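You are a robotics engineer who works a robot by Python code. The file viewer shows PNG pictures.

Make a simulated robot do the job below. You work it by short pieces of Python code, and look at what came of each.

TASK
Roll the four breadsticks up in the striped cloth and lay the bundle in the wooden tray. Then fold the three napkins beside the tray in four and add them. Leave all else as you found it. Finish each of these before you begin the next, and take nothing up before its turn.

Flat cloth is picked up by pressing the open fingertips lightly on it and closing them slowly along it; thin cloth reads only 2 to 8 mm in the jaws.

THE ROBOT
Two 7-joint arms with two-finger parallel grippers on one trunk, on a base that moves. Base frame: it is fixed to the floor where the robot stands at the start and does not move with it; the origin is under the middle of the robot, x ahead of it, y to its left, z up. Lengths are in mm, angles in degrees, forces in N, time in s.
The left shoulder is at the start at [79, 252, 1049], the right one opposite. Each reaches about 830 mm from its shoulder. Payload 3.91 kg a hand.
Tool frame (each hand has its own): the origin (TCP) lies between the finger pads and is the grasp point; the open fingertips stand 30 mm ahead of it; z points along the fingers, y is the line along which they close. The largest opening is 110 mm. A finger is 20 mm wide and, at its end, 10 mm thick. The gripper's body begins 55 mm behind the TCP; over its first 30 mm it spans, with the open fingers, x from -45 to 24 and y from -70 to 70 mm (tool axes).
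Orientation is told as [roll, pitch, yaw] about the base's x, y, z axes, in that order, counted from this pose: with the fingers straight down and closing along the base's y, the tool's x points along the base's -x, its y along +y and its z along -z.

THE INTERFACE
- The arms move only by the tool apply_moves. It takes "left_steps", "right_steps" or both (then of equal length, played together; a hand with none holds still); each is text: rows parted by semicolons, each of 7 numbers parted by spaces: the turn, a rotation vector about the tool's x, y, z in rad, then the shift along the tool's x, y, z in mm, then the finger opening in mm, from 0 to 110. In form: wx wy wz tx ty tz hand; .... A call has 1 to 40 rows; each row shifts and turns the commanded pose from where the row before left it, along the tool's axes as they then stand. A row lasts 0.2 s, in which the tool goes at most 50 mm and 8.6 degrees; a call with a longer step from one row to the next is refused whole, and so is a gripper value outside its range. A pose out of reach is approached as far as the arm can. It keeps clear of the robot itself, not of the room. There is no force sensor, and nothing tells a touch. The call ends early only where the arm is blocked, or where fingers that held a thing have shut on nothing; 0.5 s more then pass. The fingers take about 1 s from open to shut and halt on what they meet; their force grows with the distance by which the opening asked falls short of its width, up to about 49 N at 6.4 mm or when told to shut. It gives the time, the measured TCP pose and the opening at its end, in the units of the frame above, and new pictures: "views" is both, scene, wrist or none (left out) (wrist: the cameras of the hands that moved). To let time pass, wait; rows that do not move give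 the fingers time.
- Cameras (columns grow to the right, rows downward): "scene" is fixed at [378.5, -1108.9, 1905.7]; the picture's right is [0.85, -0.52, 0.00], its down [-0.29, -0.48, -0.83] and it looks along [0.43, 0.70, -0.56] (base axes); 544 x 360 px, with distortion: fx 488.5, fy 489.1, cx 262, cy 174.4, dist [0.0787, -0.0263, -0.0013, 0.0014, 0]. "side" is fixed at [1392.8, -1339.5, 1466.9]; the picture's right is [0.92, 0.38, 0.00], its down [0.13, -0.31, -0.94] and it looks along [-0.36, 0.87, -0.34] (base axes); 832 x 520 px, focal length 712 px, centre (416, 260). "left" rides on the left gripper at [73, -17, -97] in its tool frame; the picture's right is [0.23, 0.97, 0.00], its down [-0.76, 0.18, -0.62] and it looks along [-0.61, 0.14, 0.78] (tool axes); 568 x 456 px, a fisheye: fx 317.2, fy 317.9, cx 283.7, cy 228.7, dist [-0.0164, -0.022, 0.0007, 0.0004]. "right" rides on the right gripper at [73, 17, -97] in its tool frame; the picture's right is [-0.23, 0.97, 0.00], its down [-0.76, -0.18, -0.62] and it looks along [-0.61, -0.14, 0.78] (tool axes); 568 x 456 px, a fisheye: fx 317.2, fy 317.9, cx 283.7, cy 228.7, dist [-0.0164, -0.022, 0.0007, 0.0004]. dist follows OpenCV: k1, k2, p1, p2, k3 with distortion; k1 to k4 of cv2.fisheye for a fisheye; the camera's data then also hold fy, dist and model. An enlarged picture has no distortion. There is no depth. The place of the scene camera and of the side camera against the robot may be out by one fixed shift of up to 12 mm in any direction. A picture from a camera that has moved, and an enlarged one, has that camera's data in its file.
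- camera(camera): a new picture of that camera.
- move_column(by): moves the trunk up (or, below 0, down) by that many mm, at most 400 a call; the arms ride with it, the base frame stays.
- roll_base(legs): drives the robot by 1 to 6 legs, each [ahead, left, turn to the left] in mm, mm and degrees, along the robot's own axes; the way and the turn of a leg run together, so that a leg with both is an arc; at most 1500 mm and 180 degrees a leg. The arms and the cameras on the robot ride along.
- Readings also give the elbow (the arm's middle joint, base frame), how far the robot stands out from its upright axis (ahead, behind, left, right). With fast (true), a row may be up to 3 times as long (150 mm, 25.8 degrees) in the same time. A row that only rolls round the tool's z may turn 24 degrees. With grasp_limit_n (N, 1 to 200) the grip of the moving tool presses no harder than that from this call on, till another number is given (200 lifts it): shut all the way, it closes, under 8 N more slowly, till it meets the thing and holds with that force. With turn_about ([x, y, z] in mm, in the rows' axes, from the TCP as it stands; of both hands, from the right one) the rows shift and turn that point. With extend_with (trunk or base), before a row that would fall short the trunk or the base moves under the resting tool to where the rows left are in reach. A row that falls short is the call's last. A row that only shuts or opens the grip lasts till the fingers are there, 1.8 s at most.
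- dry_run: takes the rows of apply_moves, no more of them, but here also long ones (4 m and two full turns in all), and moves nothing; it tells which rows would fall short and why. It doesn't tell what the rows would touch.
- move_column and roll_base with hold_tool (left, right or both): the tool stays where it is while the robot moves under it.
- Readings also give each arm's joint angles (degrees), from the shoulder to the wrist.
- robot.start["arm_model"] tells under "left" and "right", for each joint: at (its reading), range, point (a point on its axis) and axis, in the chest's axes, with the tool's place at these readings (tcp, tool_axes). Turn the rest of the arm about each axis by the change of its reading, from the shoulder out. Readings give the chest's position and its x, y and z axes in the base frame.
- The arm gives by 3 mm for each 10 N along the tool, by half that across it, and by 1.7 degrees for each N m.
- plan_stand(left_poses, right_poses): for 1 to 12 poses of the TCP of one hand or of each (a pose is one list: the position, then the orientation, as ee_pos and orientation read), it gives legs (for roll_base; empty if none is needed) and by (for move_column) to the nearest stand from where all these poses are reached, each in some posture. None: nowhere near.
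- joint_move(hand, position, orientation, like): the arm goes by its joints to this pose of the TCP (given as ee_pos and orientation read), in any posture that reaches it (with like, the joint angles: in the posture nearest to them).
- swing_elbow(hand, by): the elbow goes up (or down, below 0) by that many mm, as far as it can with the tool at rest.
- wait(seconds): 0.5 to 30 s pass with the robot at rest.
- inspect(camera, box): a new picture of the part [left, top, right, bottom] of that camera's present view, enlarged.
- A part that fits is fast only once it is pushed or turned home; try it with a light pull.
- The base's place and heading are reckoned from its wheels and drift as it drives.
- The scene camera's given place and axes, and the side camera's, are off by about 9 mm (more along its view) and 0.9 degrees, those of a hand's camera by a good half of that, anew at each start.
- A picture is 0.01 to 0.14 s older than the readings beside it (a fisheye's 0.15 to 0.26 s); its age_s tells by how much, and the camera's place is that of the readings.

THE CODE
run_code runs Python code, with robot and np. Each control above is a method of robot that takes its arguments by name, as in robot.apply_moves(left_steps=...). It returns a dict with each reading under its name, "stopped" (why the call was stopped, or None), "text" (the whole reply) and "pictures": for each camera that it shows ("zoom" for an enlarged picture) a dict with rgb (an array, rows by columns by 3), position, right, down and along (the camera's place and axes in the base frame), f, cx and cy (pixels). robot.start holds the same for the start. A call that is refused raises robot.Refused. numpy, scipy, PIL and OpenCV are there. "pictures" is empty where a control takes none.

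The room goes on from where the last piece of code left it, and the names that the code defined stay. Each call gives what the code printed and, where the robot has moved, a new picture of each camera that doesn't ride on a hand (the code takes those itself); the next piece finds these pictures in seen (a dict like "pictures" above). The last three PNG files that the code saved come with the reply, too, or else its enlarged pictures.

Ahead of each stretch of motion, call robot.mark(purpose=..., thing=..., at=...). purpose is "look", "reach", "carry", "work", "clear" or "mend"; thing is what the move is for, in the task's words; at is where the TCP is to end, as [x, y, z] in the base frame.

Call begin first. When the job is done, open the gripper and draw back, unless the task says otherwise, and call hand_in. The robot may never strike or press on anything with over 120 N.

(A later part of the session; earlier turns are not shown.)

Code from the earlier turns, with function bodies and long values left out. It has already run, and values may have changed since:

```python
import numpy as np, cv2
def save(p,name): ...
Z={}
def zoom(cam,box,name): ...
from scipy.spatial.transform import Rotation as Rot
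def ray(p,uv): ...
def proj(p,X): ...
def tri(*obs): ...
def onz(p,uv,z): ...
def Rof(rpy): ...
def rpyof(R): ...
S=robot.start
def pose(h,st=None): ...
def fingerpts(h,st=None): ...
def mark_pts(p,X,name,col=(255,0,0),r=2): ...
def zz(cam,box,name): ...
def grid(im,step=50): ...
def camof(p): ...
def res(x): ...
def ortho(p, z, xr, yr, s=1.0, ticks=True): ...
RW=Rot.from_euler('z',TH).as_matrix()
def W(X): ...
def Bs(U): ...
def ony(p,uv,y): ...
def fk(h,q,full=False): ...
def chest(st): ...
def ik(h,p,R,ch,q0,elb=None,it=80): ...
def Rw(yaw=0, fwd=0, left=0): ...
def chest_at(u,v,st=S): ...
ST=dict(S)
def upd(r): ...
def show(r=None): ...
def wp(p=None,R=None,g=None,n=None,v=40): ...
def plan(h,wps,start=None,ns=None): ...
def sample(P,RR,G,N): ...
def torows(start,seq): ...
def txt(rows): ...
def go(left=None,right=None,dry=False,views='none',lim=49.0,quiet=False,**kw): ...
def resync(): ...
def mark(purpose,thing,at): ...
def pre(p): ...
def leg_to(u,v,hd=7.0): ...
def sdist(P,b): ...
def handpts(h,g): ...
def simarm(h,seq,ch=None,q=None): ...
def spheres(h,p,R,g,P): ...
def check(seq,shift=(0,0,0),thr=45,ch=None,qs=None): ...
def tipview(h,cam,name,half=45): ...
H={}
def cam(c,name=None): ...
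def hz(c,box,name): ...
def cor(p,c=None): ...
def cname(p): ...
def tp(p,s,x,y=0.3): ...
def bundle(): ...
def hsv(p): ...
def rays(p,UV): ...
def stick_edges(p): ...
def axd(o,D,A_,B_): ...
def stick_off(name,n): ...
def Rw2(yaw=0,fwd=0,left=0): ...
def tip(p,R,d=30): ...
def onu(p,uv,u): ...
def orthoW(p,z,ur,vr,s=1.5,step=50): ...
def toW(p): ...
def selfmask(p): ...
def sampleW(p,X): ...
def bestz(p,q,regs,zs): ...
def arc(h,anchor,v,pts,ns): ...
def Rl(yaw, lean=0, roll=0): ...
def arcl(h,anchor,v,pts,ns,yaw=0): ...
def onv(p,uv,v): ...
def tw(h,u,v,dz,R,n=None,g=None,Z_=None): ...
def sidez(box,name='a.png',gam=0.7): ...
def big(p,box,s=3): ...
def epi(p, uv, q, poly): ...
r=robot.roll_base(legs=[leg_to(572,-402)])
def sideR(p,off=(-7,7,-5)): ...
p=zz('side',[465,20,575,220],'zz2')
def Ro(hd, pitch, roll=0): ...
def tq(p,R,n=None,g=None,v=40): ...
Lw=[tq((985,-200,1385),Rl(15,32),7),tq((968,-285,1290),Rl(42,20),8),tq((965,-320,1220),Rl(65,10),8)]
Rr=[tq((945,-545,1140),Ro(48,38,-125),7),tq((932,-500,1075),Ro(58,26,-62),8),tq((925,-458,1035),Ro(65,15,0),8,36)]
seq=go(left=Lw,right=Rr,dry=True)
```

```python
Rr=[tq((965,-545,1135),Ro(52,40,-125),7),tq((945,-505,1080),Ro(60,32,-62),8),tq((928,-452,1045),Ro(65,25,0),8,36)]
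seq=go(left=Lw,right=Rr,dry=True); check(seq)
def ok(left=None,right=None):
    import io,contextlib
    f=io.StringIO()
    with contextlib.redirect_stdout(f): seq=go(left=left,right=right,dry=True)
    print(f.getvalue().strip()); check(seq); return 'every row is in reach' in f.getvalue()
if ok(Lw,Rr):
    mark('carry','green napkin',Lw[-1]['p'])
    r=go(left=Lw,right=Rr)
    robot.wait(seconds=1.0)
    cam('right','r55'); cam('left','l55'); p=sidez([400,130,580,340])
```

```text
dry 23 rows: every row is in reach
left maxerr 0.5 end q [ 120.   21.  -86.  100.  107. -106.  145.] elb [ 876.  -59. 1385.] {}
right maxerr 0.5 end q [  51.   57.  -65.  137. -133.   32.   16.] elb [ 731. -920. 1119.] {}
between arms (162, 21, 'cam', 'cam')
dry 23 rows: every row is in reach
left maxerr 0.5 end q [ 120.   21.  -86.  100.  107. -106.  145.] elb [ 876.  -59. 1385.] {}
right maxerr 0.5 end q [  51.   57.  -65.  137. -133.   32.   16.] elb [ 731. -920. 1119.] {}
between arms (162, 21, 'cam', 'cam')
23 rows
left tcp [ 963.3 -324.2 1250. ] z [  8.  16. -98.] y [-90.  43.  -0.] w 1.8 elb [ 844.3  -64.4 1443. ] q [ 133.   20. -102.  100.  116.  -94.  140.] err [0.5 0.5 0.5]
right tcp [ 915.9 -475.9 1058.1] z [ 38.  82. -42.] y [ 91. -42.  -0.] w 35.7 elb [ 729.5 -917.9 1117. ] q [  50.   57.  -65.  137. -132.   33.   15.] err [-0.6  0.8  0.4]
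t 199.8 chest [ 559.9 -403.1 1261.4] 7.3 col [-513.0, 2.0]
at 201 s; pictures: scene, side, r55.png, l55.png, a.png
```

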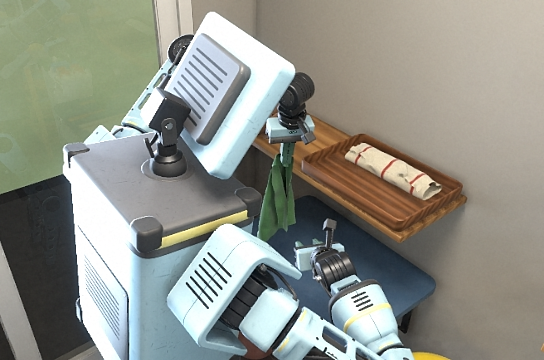

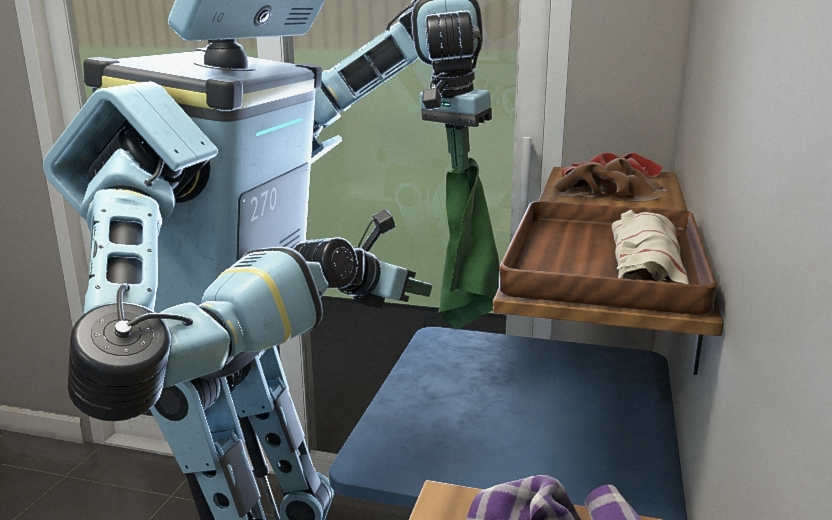

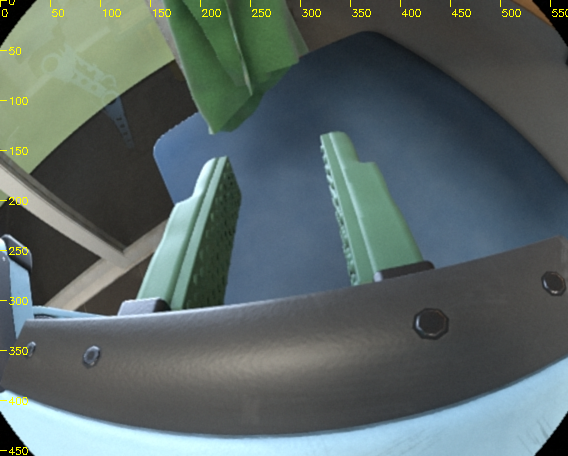

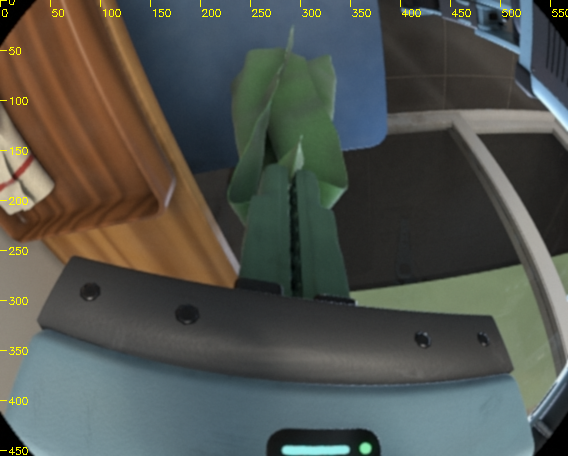

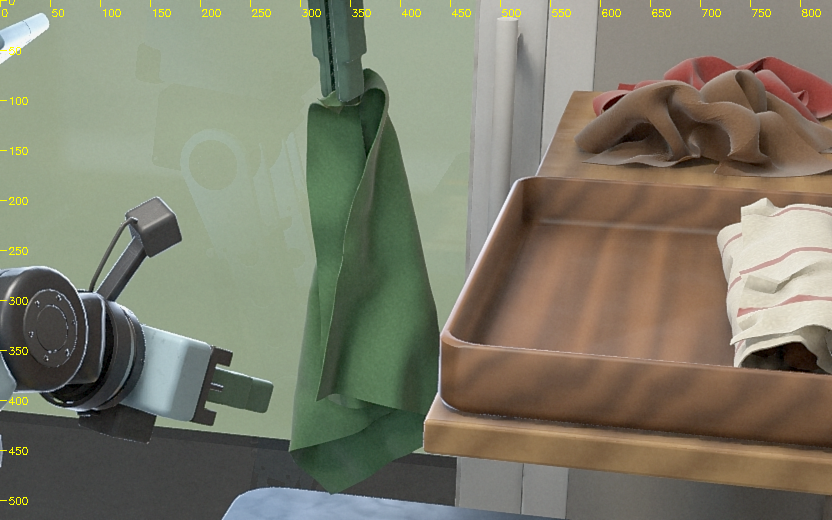

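```python
Z['sdh']=Z['zz1']
p=hz('right',[160,0,340,150],'rz55'); save(grid(p['rgb']),'a.png')
p=hz('left',[220,10,370,150],'lz55'); save(grid(p['rgb']),'b.png')
p=zz('scene',[245,150,320,245],'zz2'); save(grid(p['rgb']),'c.png')
for obs in ([(cor(H['r55']),(252,94)),(sideR(Z['sdh']),(317,400))],[(cor(H['r55']),(252,94)),(cor(H['l55']),(292,27))],[(cor(Z['sdh']),(317,400)),(cor(H['l55']),(292,27))]):
    X,e=tri(*obs); print(W(X),e)
```

```text
[ 954.5 -343.5  998.3] [0.2, 0.2]
[ 960.2 -347.7 1000.9] [6.6, 6.6]
[ 963.9 -350.4 1003.7] [2.6, 2.6]
at 201 s; pictures: a.png, b.png, c.png
```

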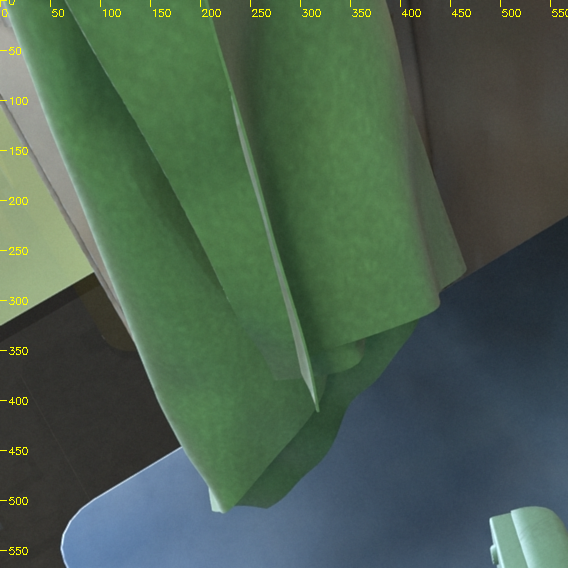

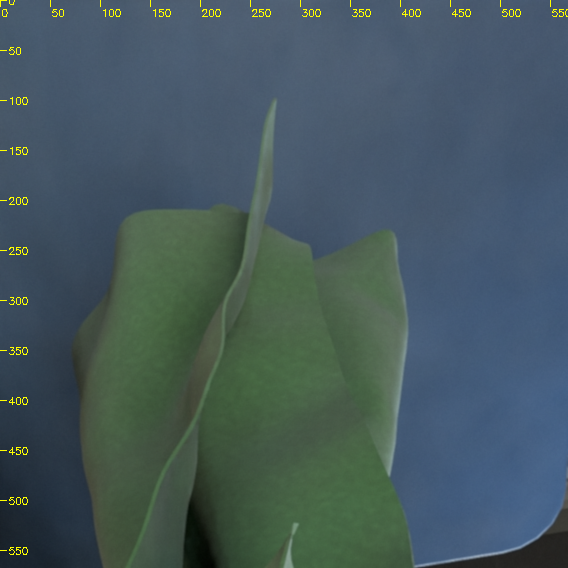

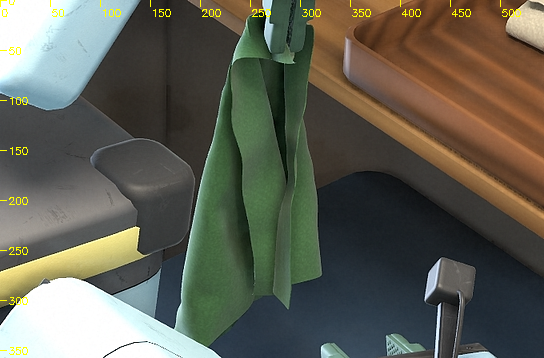

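```python
X,e=tri((cor(H['rz55']),(275,379)),(cor(H['lz55']),(310,245))); print('C4',W(X),e)
X,e=tri((cor(H['rz55']),(318,410)),(cor(H['lz55']),(275,99))); print('C2',W(X),e)
Rc=Ro(72,25); dz_=W(Rc[:,2]); G=np.array([960,-325,1009.])
Rr=[tq(G-dz_*45,Rc,4,28)]
if ok(None,Rr):
    mark('reach','green napkin',tip(G,Rc))
    r=go(right=Rr)
    cam('right','r56'); p=sidez([400,220,520,340])
    im=mark_pts(cor(H['r56']),Bs([G,[954.5,-343.5,998.3]]),'b.png'); save(big({'rgb':im},(170,20,400,230),3),'b.png')
```

```text
C4 [ 957.6 -306.7  985.4] [4.0, 4.0]
C2 [ 958.3 -350.8 1001.6] [5.9, 5.9]
dry 4 rows: every row is in reach
right maxerr 0.0 end q [  56.   40.  -71.  125. -129.   35.    9.] elb [ 793. -846. 1085.] {}
between arms (117, 3, 'finger', 'cam')
4 rows
left tcp [ 962.8 -324.4 1250.2] z [  8.  16. -98.] y [-90.  43.  -0.] w 1.8 elb [ 844.3  -64.4 1443. ] q [ 133.   20. -102.  100.  116.  -94.  140.] err [0.  0.4 0.7]
right tcp [ 938.9 -389.7 1041.2] z [ 28.  86. -42.] y [ 95. -31.  -0.] w 29.7 elb [ 793.8 -845.9 1086.1] q [  56.   40.  -71.  125. -129.   35.    9.] err [-0.1 -0.1  0.5]
t 202.7 chest [ 559.7 -403.2 1261.4] 7.3 col [-513.0, 2.0]
at 203 s; pictures: scene, side, r56.png, a.png, b.png
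```

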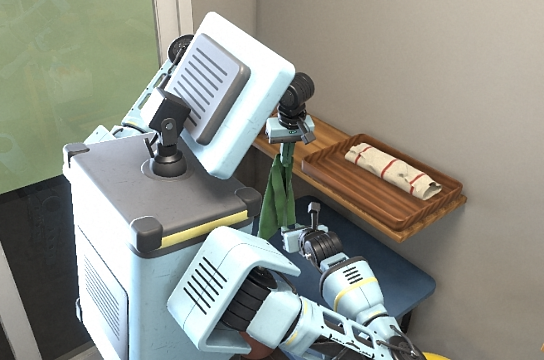

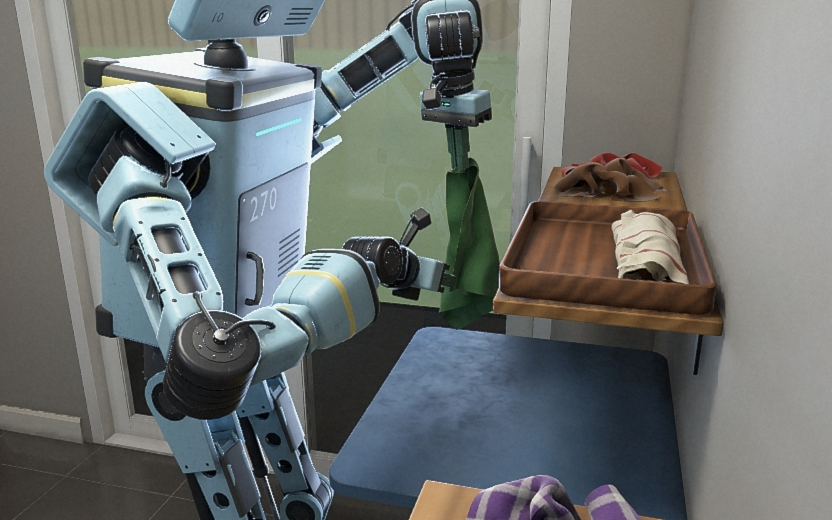

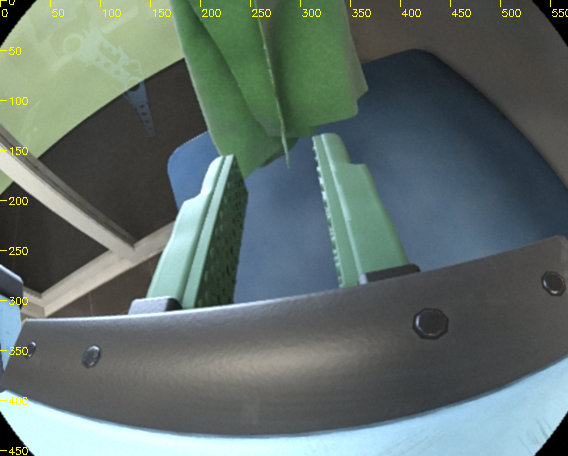

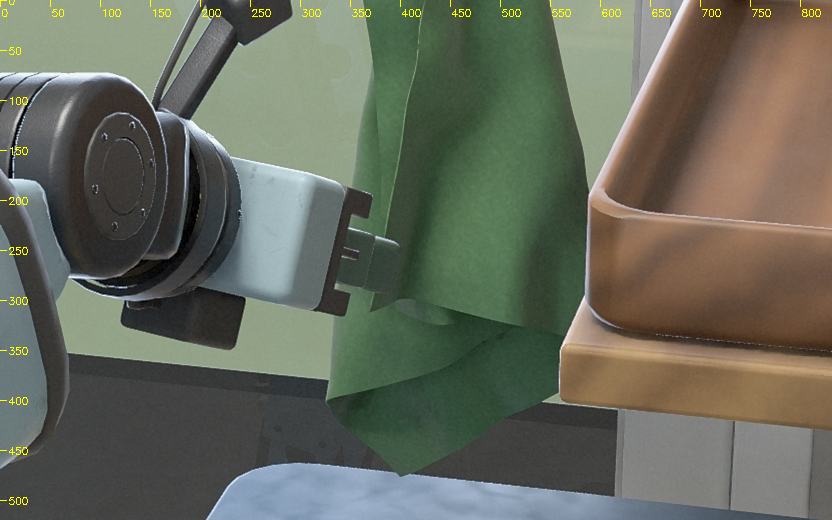

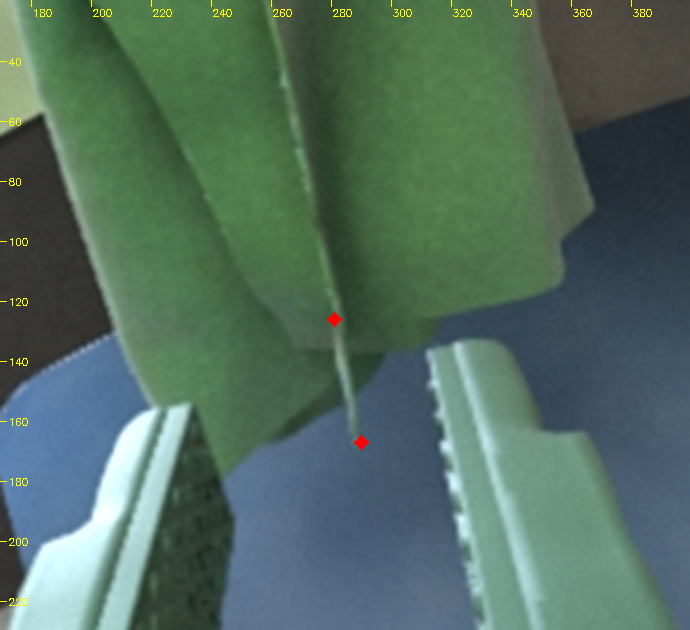

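```python
r=go(right=[tq(G,Rc,3),wp(g=0,n=1)])
assert ST['right_gripper_width']>0.2
Lw=[tq((945,-300,1195),Rl(30,6),5),tq((920,-275,1150),Rl(-8,3),6),tq((900,-262,1105),Rl(-45,0),6)]
Rr=[tq((942,-385,1035),Ro(78,42),5),tq((920,-440,1065),Ro(84,62),6),tq((900,-468,1098),Ro(90,82),6)]
if ok(Lw,Rr):
    mark('work','green napkin',Rr[-1]['p'])
    r=go(left=Lw,right=Rr)
    robot.wait(seconds=0.5)
    cam('right','r57'); cam('left','l57'); p=zz('scene',[225,150,375,300],'zz2'); save(grid(p['rgb']),'c.png')
```

```text
4 rows
left tcp [ 962.9 -324.4 1250.1] z [  8.  16. -98.] y [-90.  43.  -0.] w 1.8 elb [ 844.3  -64.4 1443. ] q [ 133.   20. -102.  100.  116.  -94.  140.] err [0.1 0.3 0.6]
right tcp [ 952.  -350.4 1022.4] z [ 28.  86. -42.] y [ 95. -31.  -0.] w 1.6 elb [ 806.6 -806.3 1065.9] q [  55.   32.  -72.  118. -132.   36.    9.] err [0.4 0.4 0.7]
t 204.1 chest [ 559.8 -403.1 1261.4] 7.3 col [-513.0, 2.0]
dry 17 rows: every row is in reach
left maxerr 0.4 end q [114.  40. -95. 126. 103. -87.  40.] elb [ 842.   41. 1334.] {}
right maxerr 0.5 end q [ 96.  31. -77. 123. -85.  93.   2.] elb [ 881. -801. 1257.] {}
between arms (66, 11, 'body', 'cam')
17 rows
left tcp [ 899.6 -261.8 1135.1] z [   1.   -0. -100.] y [71. 71.  0.] w 1.8 elb [ 841.4   42.  1334. ] q [114.  40. -95. 126. 103. -87.  40.] err [-0.4  0.2  0.1]
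right tcp [ 900.7 -472.3 1128.9] z [ -0.  14. -99.] y [100.  -0.  -0.] w 1.6 elb [ 881.  -801.2 1259. ] q [ 96.  31. -78. 122. -85.  92.   2.] err [ 0.7 -0.1  1.2]
t 208.2 chest [ 559.4 -403.  1261.9] 7.1 col [-513.0, 2.0]
at 210 s; pictures: scene, side, r57.png, l57.png, c.png
```

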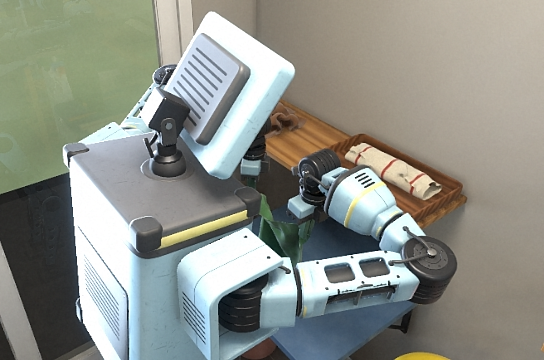

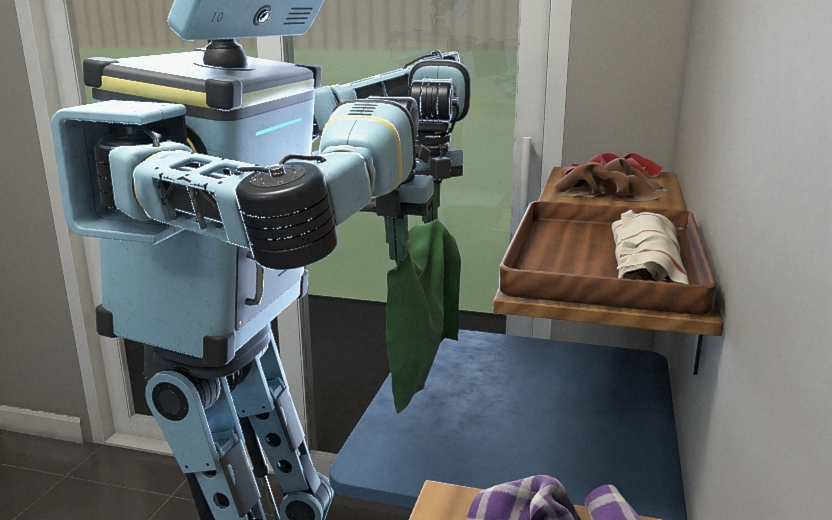

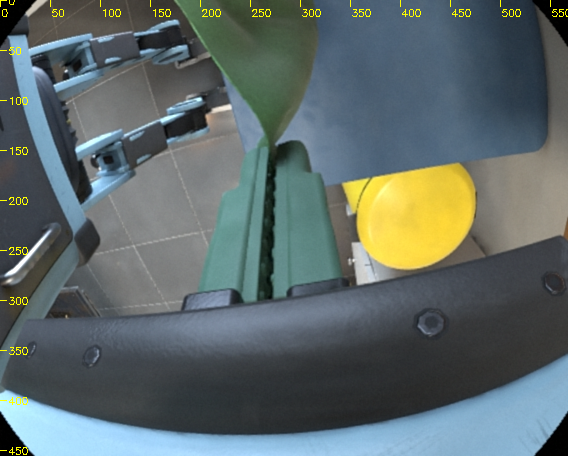

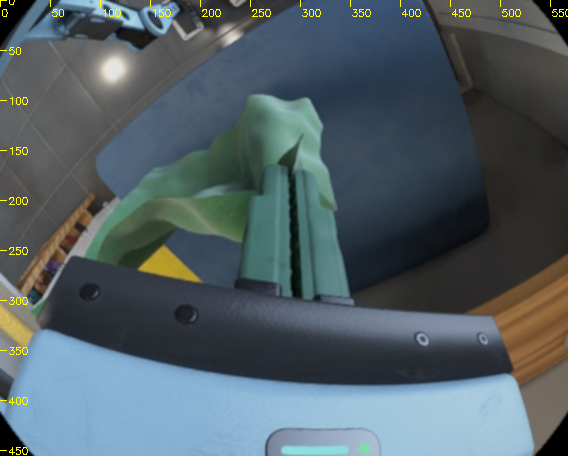

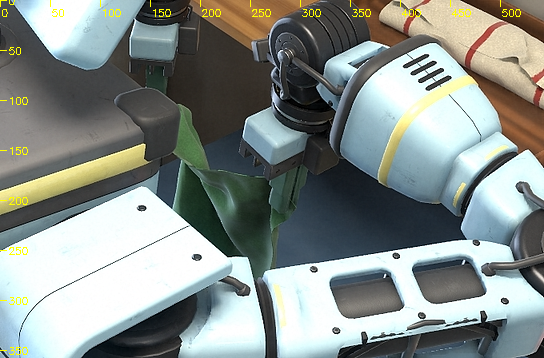

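```python
p=sidez([350,200,500,425]); 
p2=hz('left',[20,70,360,330],'lz57'); save(grid(p2['rgb']),'b.png')
print('bottom corners',onv(p,proj(p,Bs([900,-470,850]))[0],-470))
for nm,uv,v in(('R bottom',(398,412),-470),('L',(458,339),-250)): print(nm,onv(cor(S['pictures']['side']),uv,v))
```

```text
bottom corners [ 900.  -470.   850.1]
R bottom [ 899. -470.  818.]
L [ 957.8 -250.   863.4]
at 210 s; pictures: a.png, b.png
```

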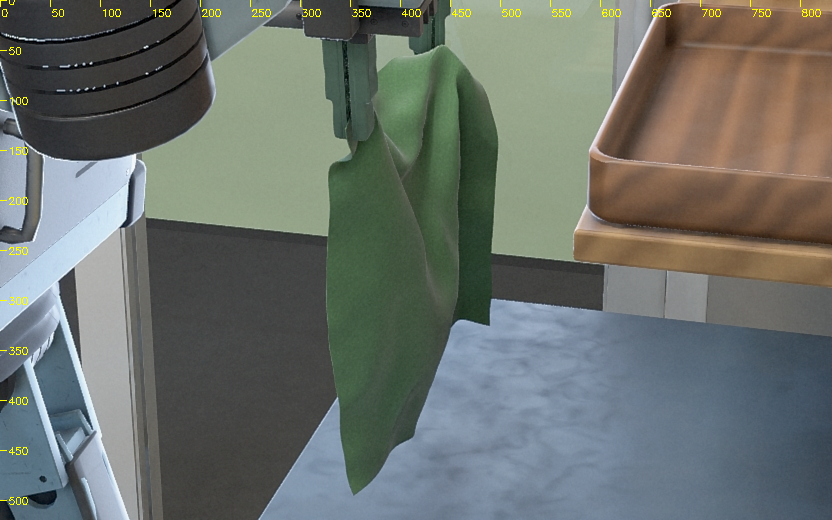

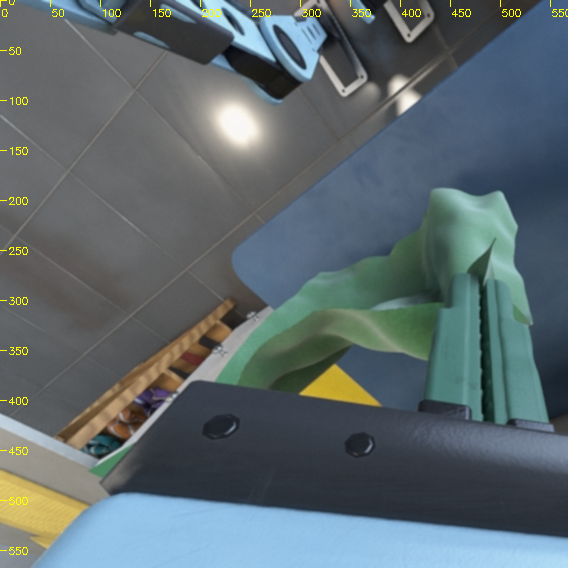

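```python
Lw=[tq((900,-248,1105),Rl(-45,0),3)]
Rr=[tq((896,-486,1098),Ro(90,82),3)]
mark('work','green napkin',Rr[-1]['p'])
r=go(left=Lw,right=Rr)
cam('right','r58'); cam('left','l58'); p=sidez([350,200,500,425]);
```

```text
3 rows
left tcp [ 899.9 -248.1 1135. ] z [   1.    0. -100.] y [71. 71.  1.] w 1.8 elb [ 832.8   53.9 1332. ] q [114.  43. -95. 127. 103. -87.  38.] err [-0.1 -0.1  0. ]
right tcp [ 896.  -489.9 1128.3] z [ -0.  14. -99.] y [100.  -0.  -0.] w 1.6 elb [ 871.9 -818.4 1256.9] q [ 95.  34. -77. 125. -84.  92.   1.] err [-0.   0.2  0.6]
t 211.3 chest [ 559.3 -403.2 1261.9] 7.1 col [-513.0, 2.0]
at 212 s; pictures: scene, side, r58.png, l58.png, a.png
```

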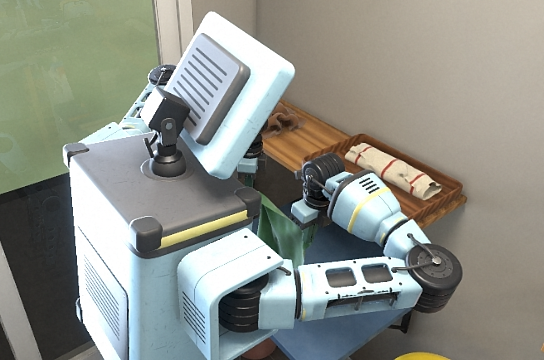

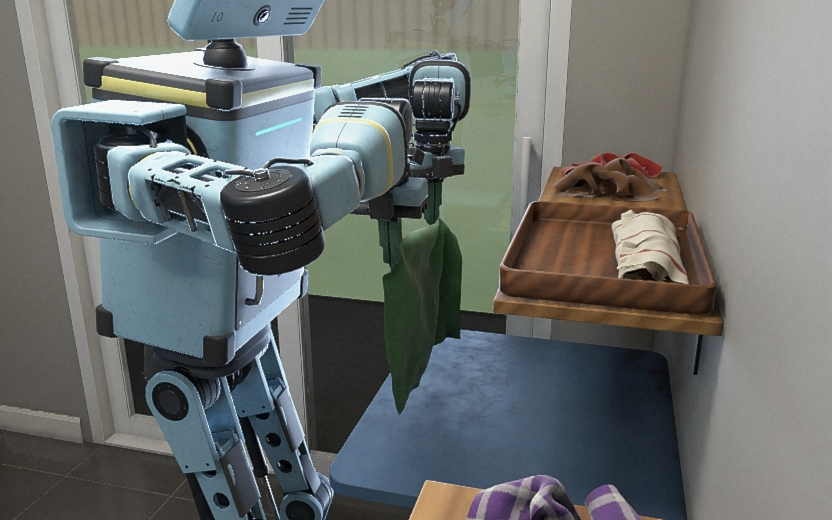

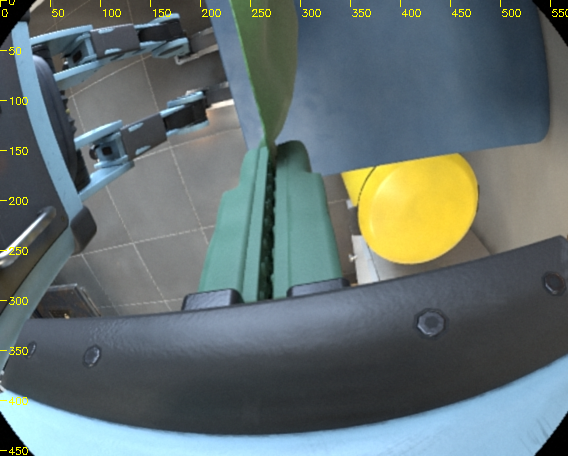

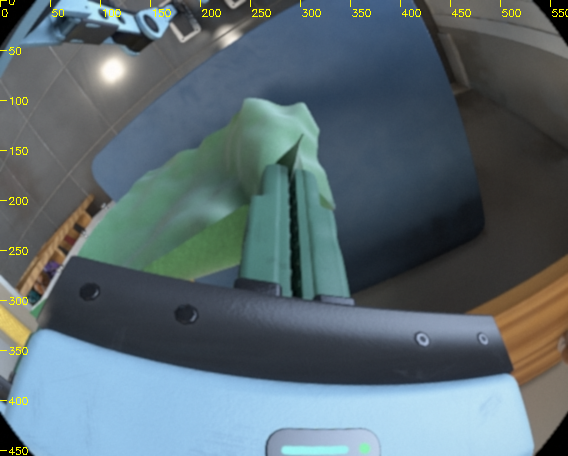

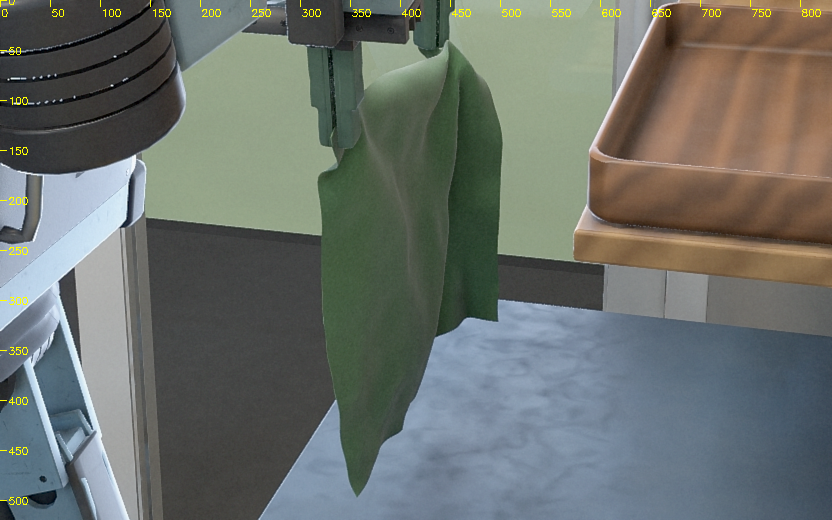

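```python
l=cor(H['l58']); p=cor(Z['zz1'])
X,e=tri((l,(335,209)),(p,(498,322))); print('C4?',W(X),e)
X,e=tri((l,(303,103)),(p,(466,318))); print(W(X),e)
X,e=tri((l,(245,100)),(p,(437,338))); print(W(X),e)
X,e=tri((l,(320,125)),(p,(498,322))); print('C4 alt',W(X),e)
print([W(onz(l,uv,845)) for uv in((80,245),(130,190),(175,155),(232,128),(245,100),(303,103),(320,125),(335,209))])
p2=hz('left',[200,70,380,250],'lz58'); save(grid(p2['rgb']),'b.png')
```

```text
C4? [1009.  -288.9  911.3] [44.3, 44.3]
[ 934.9 -248.1  862.8] [0.5, 0.5]
[ 908.  -300.2  863.7] [13.2, 13.2]
C4 alt [ 966.1 -245.8  863.2] [4.2, 4.2]
[array([ 920.8, -739.8,  845. ]), array([ 904.8, -539.8,  845. ]), array([ 905.3, -435.5,  845. ]), array([ 920. , -344.6,  845. ]), array([ 898.1, -308.4,  845. ]), array([ 940.2, -249.9,  845. ]), array([ 977. , -246.4,  845. ]), array([1104.8, -290.8,  845. ])]
at 212 s; pictures: b.png
```

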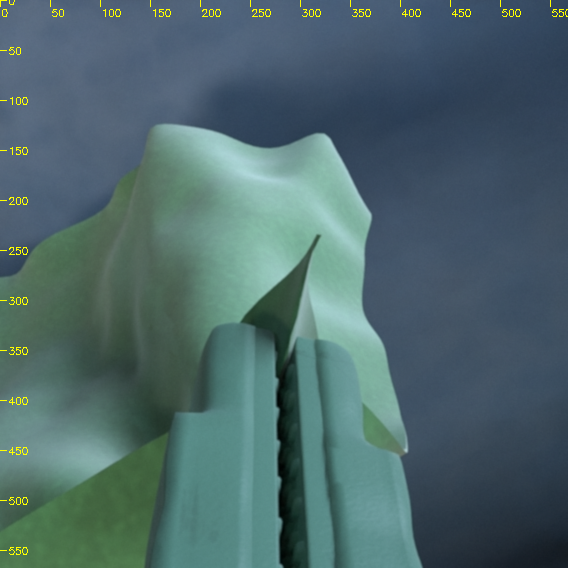

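```python
def RLf(yaw,fwd): return RW@Rot.from_euler('y',-fwd,degrees=True).as_matrix()@RW.T@Rl(yaw,0)
def RRf(pitch,fwd): return RW@Rot.from_euler('y',-fwd,degrees=True).as_matrix()@RW.T@Ro(90,pitch)
path=[(838,1075,-12,-22,4),(850,1040,-10,-20,2),(910,995,-4,-22,3),(975,950,5,-28,3),(1030,915,12,-35,3)]
Lw=[tq((u+4,-247,z+7),RLf(y,f),n) for u,z,f,y,n in path]
Rr=[tq((u,-488,z),RRf(82,f),n) for u,z,f,y,n in path]
ok(Lw,Rr)
```

```text
dry 15 rows: every row is in reach
left maxerr 0.4 end q [  97.   35. -111.  105.   72.  -66.   41.] elb [ 868.   15. 1246.] {'shelf/body': (21, 14), 'shelf/wrist': (38, 14)}
right maxerr 0.4 end q [  80.   31.  -91.  103. -116.   73.  -16.] elb [ 867. -801. 1169.] {'shelf/body': (20, 14), 'trayF/body': (39, 13), 'shelf/wrist': (43, 14)}
between arms (86, 6, 'body', 'cam')
at 212 s; pictures: scene, side
```

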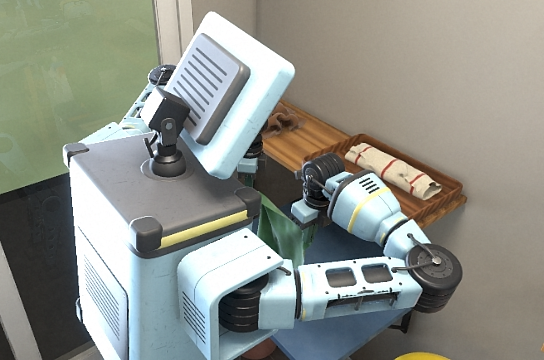

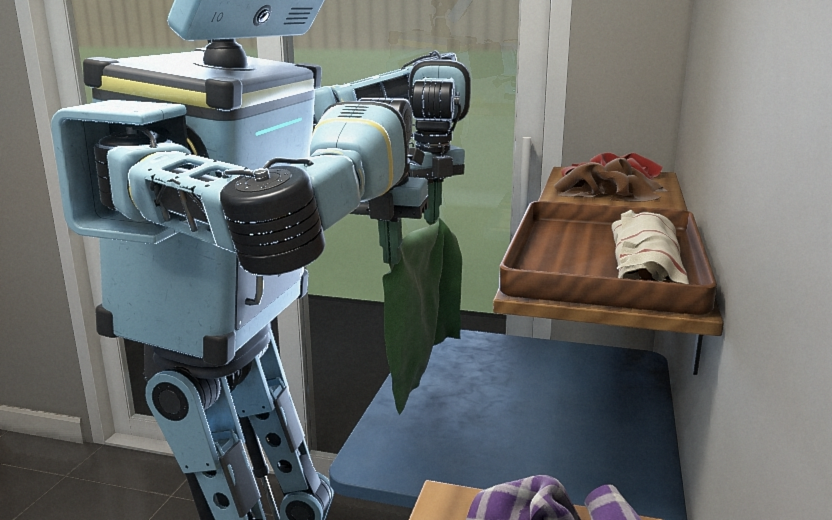

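```python
p=cam('side','s0'); p=cam('scene','s1')
show()
```

```text
left tcp [ 899.9 -248.1 1135. ] z [   1.    0. -100.] y [71. 71.  1.] w 1.8 elb [ 832.8   53.9 1332. ] q [114.  43. -95. 127. 103. -87.  38.] err [-0.1 -0.1  0. ]
right tcp [ 896.  -489.9 1128.3] z [ -0.  14. -99.] y [100.  -0.  -0.] w 1.6 elb [ 871.9 -818.4 1256.9] q [ 95.  34. -77. 125. -84.  92.   1.] err [-0.   0.2  0.6]
t 211.3 chest [ 559.3 -403.2 1261.9] 7.1 col [-513.0, 2.0]
at 212 s; pictures: s0.png, s1.png
```

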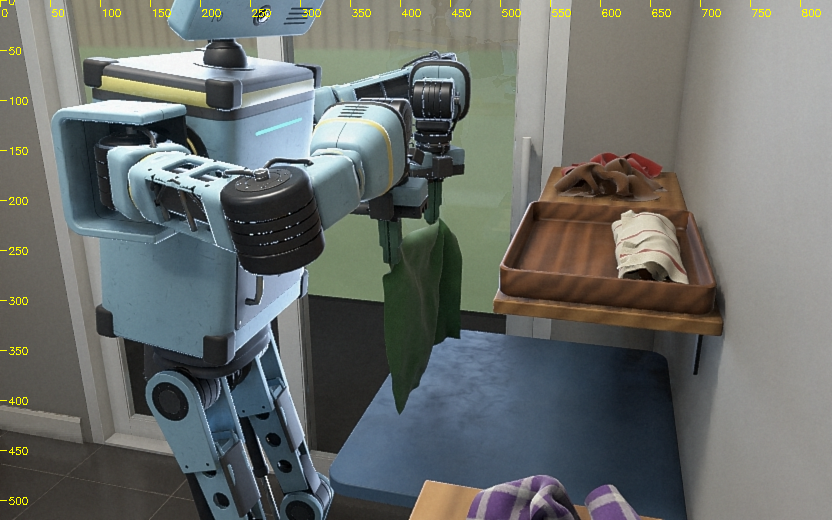

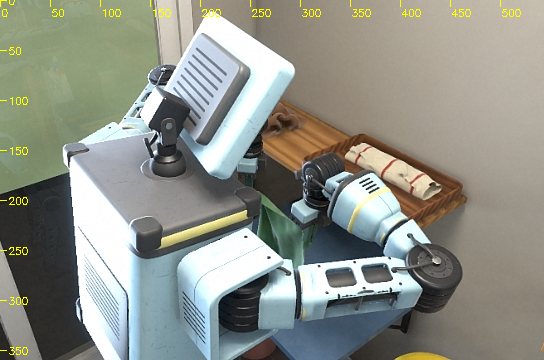

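```python
if ok(Lw,Rr):
    mark('work','green napkin',Rr[-1]['p']); go(left=Lw,right=Rr)
    pL=cam('left','gl1'); pR=cam('right','gr1'); s=sidez([330,290,580,480],'a.png')
```

```text
dry 15 rows: every row is in reach
left maxerr 0.4 end q [  97.   35. -111.  105.   72.  -66.   41.] elb [ 868.   15. 1246.] {'shelf/body': (21, 14), 'shelf/wrist': (38, 14)}
right maxerr 0.4 end q [  80.   31.  -91.  103. -116.   73.  -16.] elb [ 867. -801. 1169.] {'shelf/body': (20, 14), 'trayF/body': (39, 13), 'shelf/wrist': (43, 14)}
between arms (86, 6, 'body', 'cam')
15 rows
left tcp [1029.3 -246.8  952. ] z [ 21.  -0. -98.] y [56. 82. 12.] w 1.8 elb [ 868.7   16.4 1246.9] q [  97.   35. -111.  105.   72.  -66.   41.] err [1.5 0.2 0.7]
right tcp [1024.5 -491.7  944.8] z [ 20.  14. -97.] y [98.  0. 20.] w 1.6 elb [ 867.9 -800.6 1168.1] q [  80.   31.  -90.  103. -116.   73.  -16.] err [0.7 0.5 0.7]
t 215.4 chest [ 560.2 -403.2 1261.2] 7.3 col [-513.0, 2.0]
at 216 s; pictures: scene, side, gl1.png, gr1.png, a.png
```

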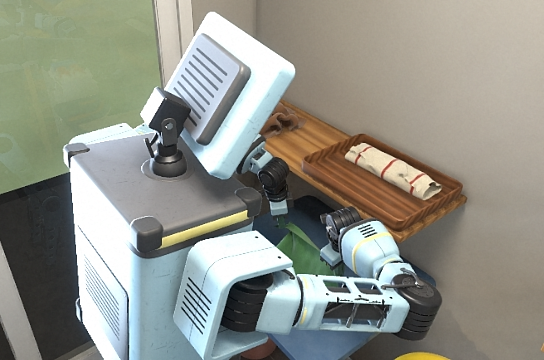

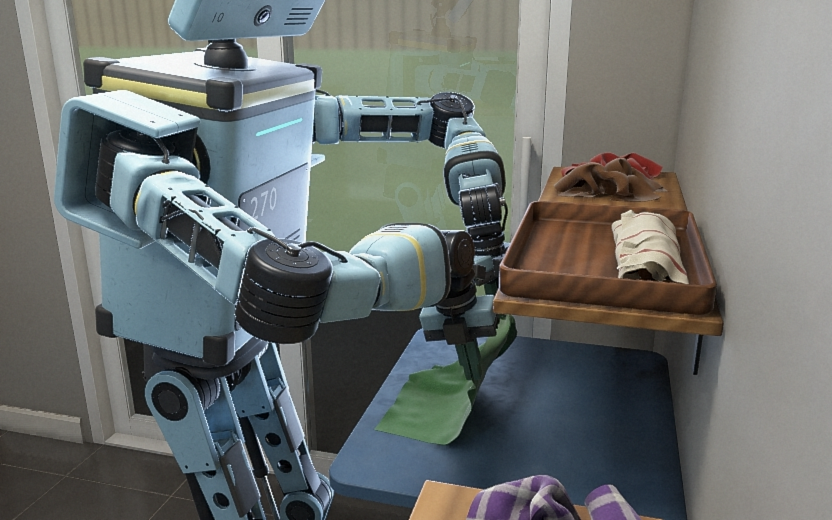

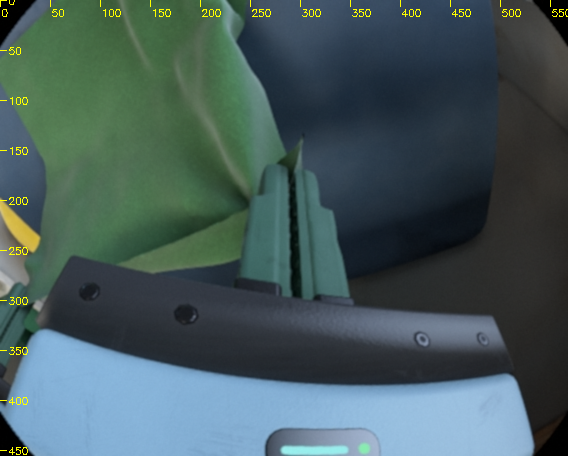

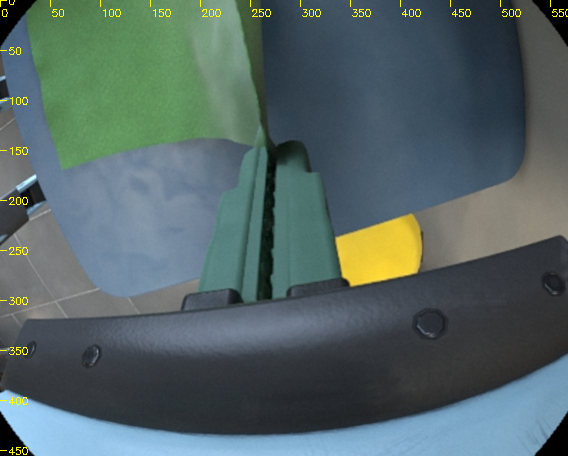

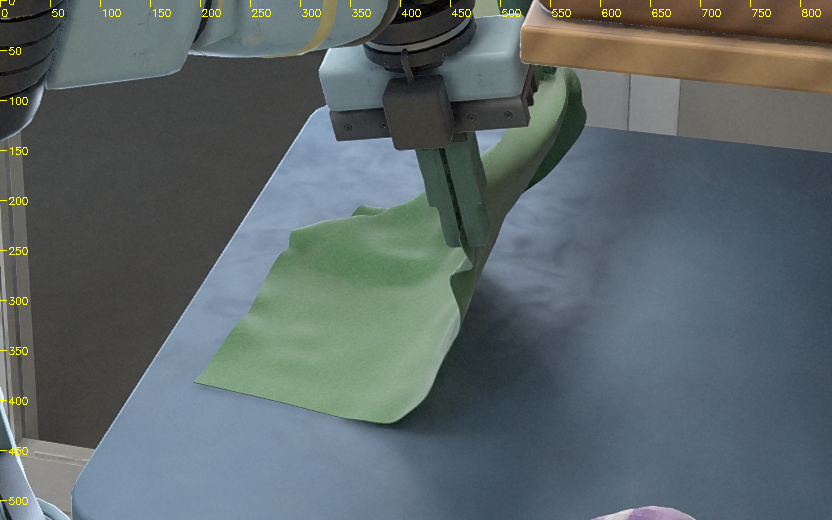

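```python
zT=783
a=orthoW(s,zT,(800,1120),(-580,-120),2); b=orthoW(cor(pL),zT,(800,1120),(-580,-120),2); c=orthoW(cor(pR),778,(800,1120),(-580,-120),2)
save(np.vstack([a,c]),'o1.png'); save(b,'o2.png')
s2=sidez([390,330,520,410],'a.png')
for uv in [(195,382),(290,230),(355,207),(392,422)]: print(uv,W(onz(s,uv,zT)))
print(W(onz(cor(pR),(62,169),778)))
```

```text
(195, 382) [ 858.8 -481.4  783. ]
(290, 230) [ 863.  -270.6  783. ]
(355, 207) [ 900.6 -222.8  783. ]
(392, 422) [ 990.1 -491.7  783. ]
[ 853.4 -470.4  778. ]
at 216 s; pictures: o1.png, o2.png, a.png
```

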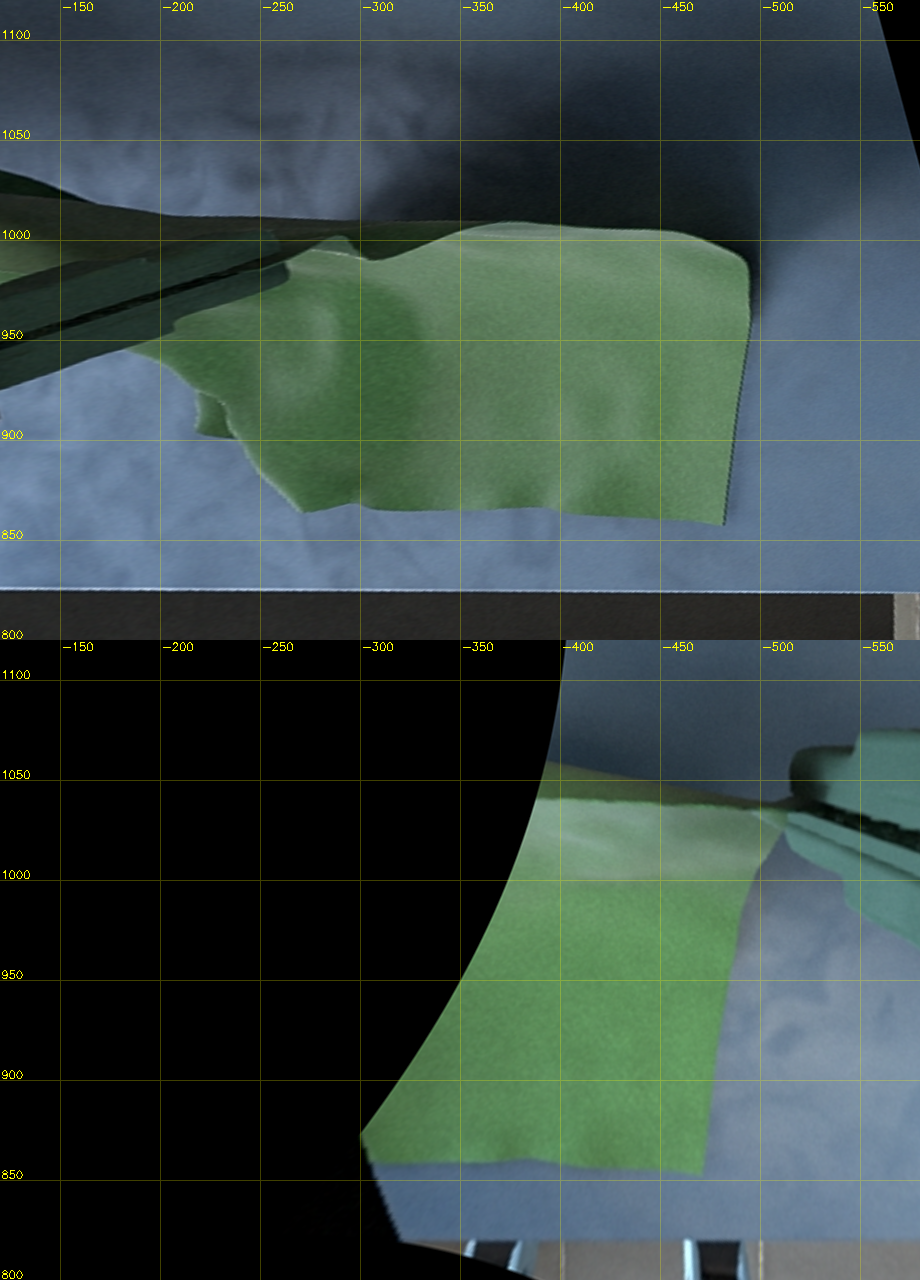

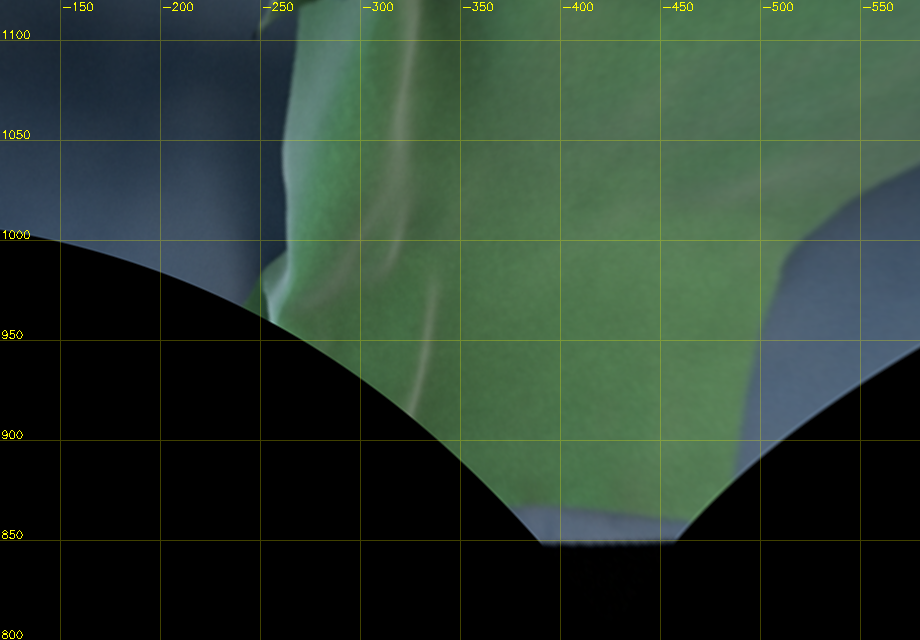

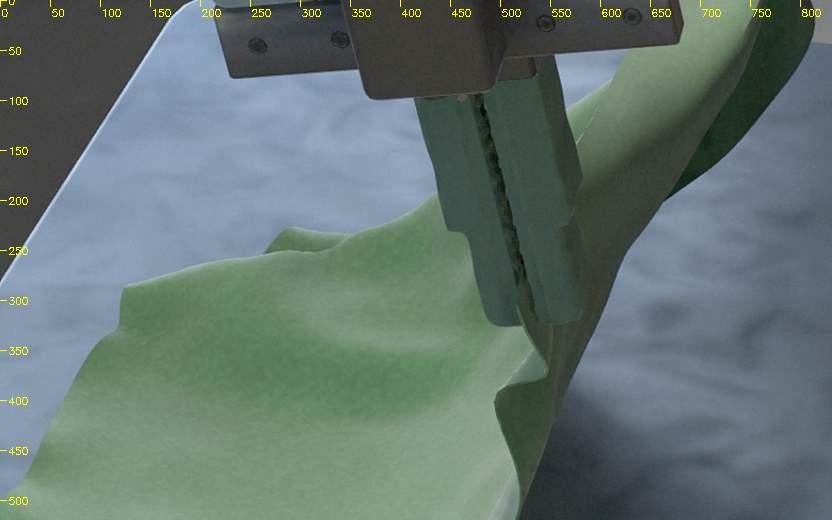

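```python
p=zz('side',[395,345,475,395],'zz2'); im=p['rgb'].astype(float); lo,hi=np.percentile(im[...,1],[3,99]); 
save(grid(np.clip((im-lo)/(hi-lo)*255,0,255).astype(np.uint8)),'a.png'); s3=cor(p)
q=hz('left',[100,0,330,150],'gl1z'); save(grid(q['rgb']),'b.png')
```

```text
at 216 s; pictures: a.png, b.png
```

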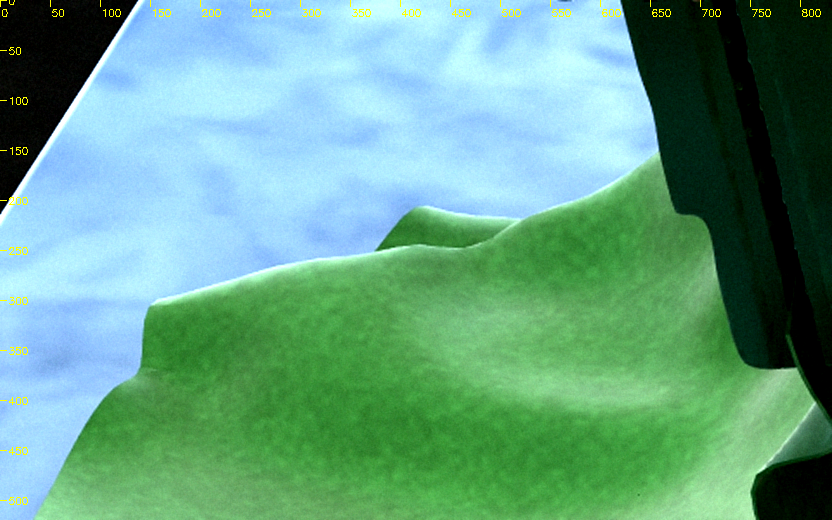

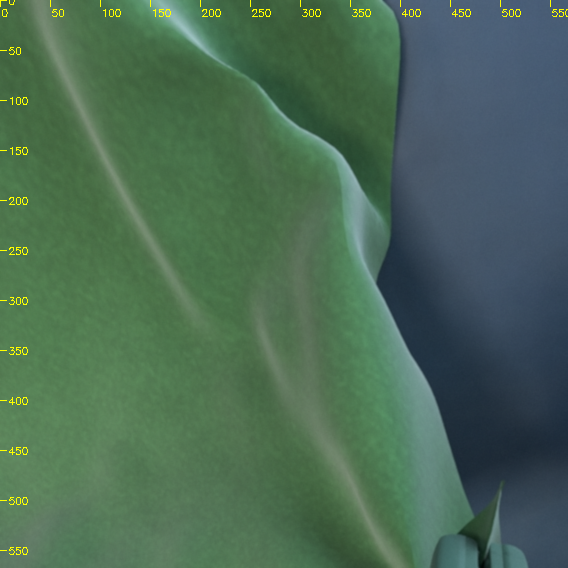

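```python
Lw=[tq((988,-243,914),RLf(-40,4),3), tq((938,-236,888),RLf(-45,-5),3)]
Rr=[tq((982,-479,907),RRf(82,17),3), tq((930,-468,881),RRf(82,27),3)]
if ok(Lw,Rr):
    mark('work','green napkin',Rr[-1]['p']); go(left=Lw,right=Rr)
    pL=cam('left','gl2'); pR=cam('right','gr2'); s=sidez([350,310,520,460],'a.png')
```

```text
dry 6 rows: every row is in reach
left maxerr 0.4 end q [  94.   37. -113.  110.   83.  -69.   29.] elb [ 859.   30. 1231.] {'shelf/body': (28, 0)}
right maxerr 0.0 end q [  71.   32. -100.  125. -150.   81.   10.] elb [ 847. -803. 1121.] {'shelf/body': (34, 0)}
between arms (85, 3, 'body', 'cam')
6 rows
left tcp [ 940.8 -235.6  918.5] z [  -8.    0. -100.] y [70. 71. -6.] w 1.8 elb [ 858.9   29.7 1232. ] q [  94.   37. -114.  110.   83.  -68.   29.] err [0.2 0.4 0.6]
right tcp [ 916.5 -472.   908.8] z [ 45.  14. -88.] y [89. -0. 45.] w 1.6 elb [ 847.3 -803.3 1123. ] q [  72.   32. -100.  126. -150.   80.   10.] err [-0.   0.2  1.3]
t 217.3 chest [ 560.3 -403.3 1261. ] 7.4 col [-513.0, 2.0]
at 218 s; pictures: scene, side, gl2.png, gr2.png, a.png
```

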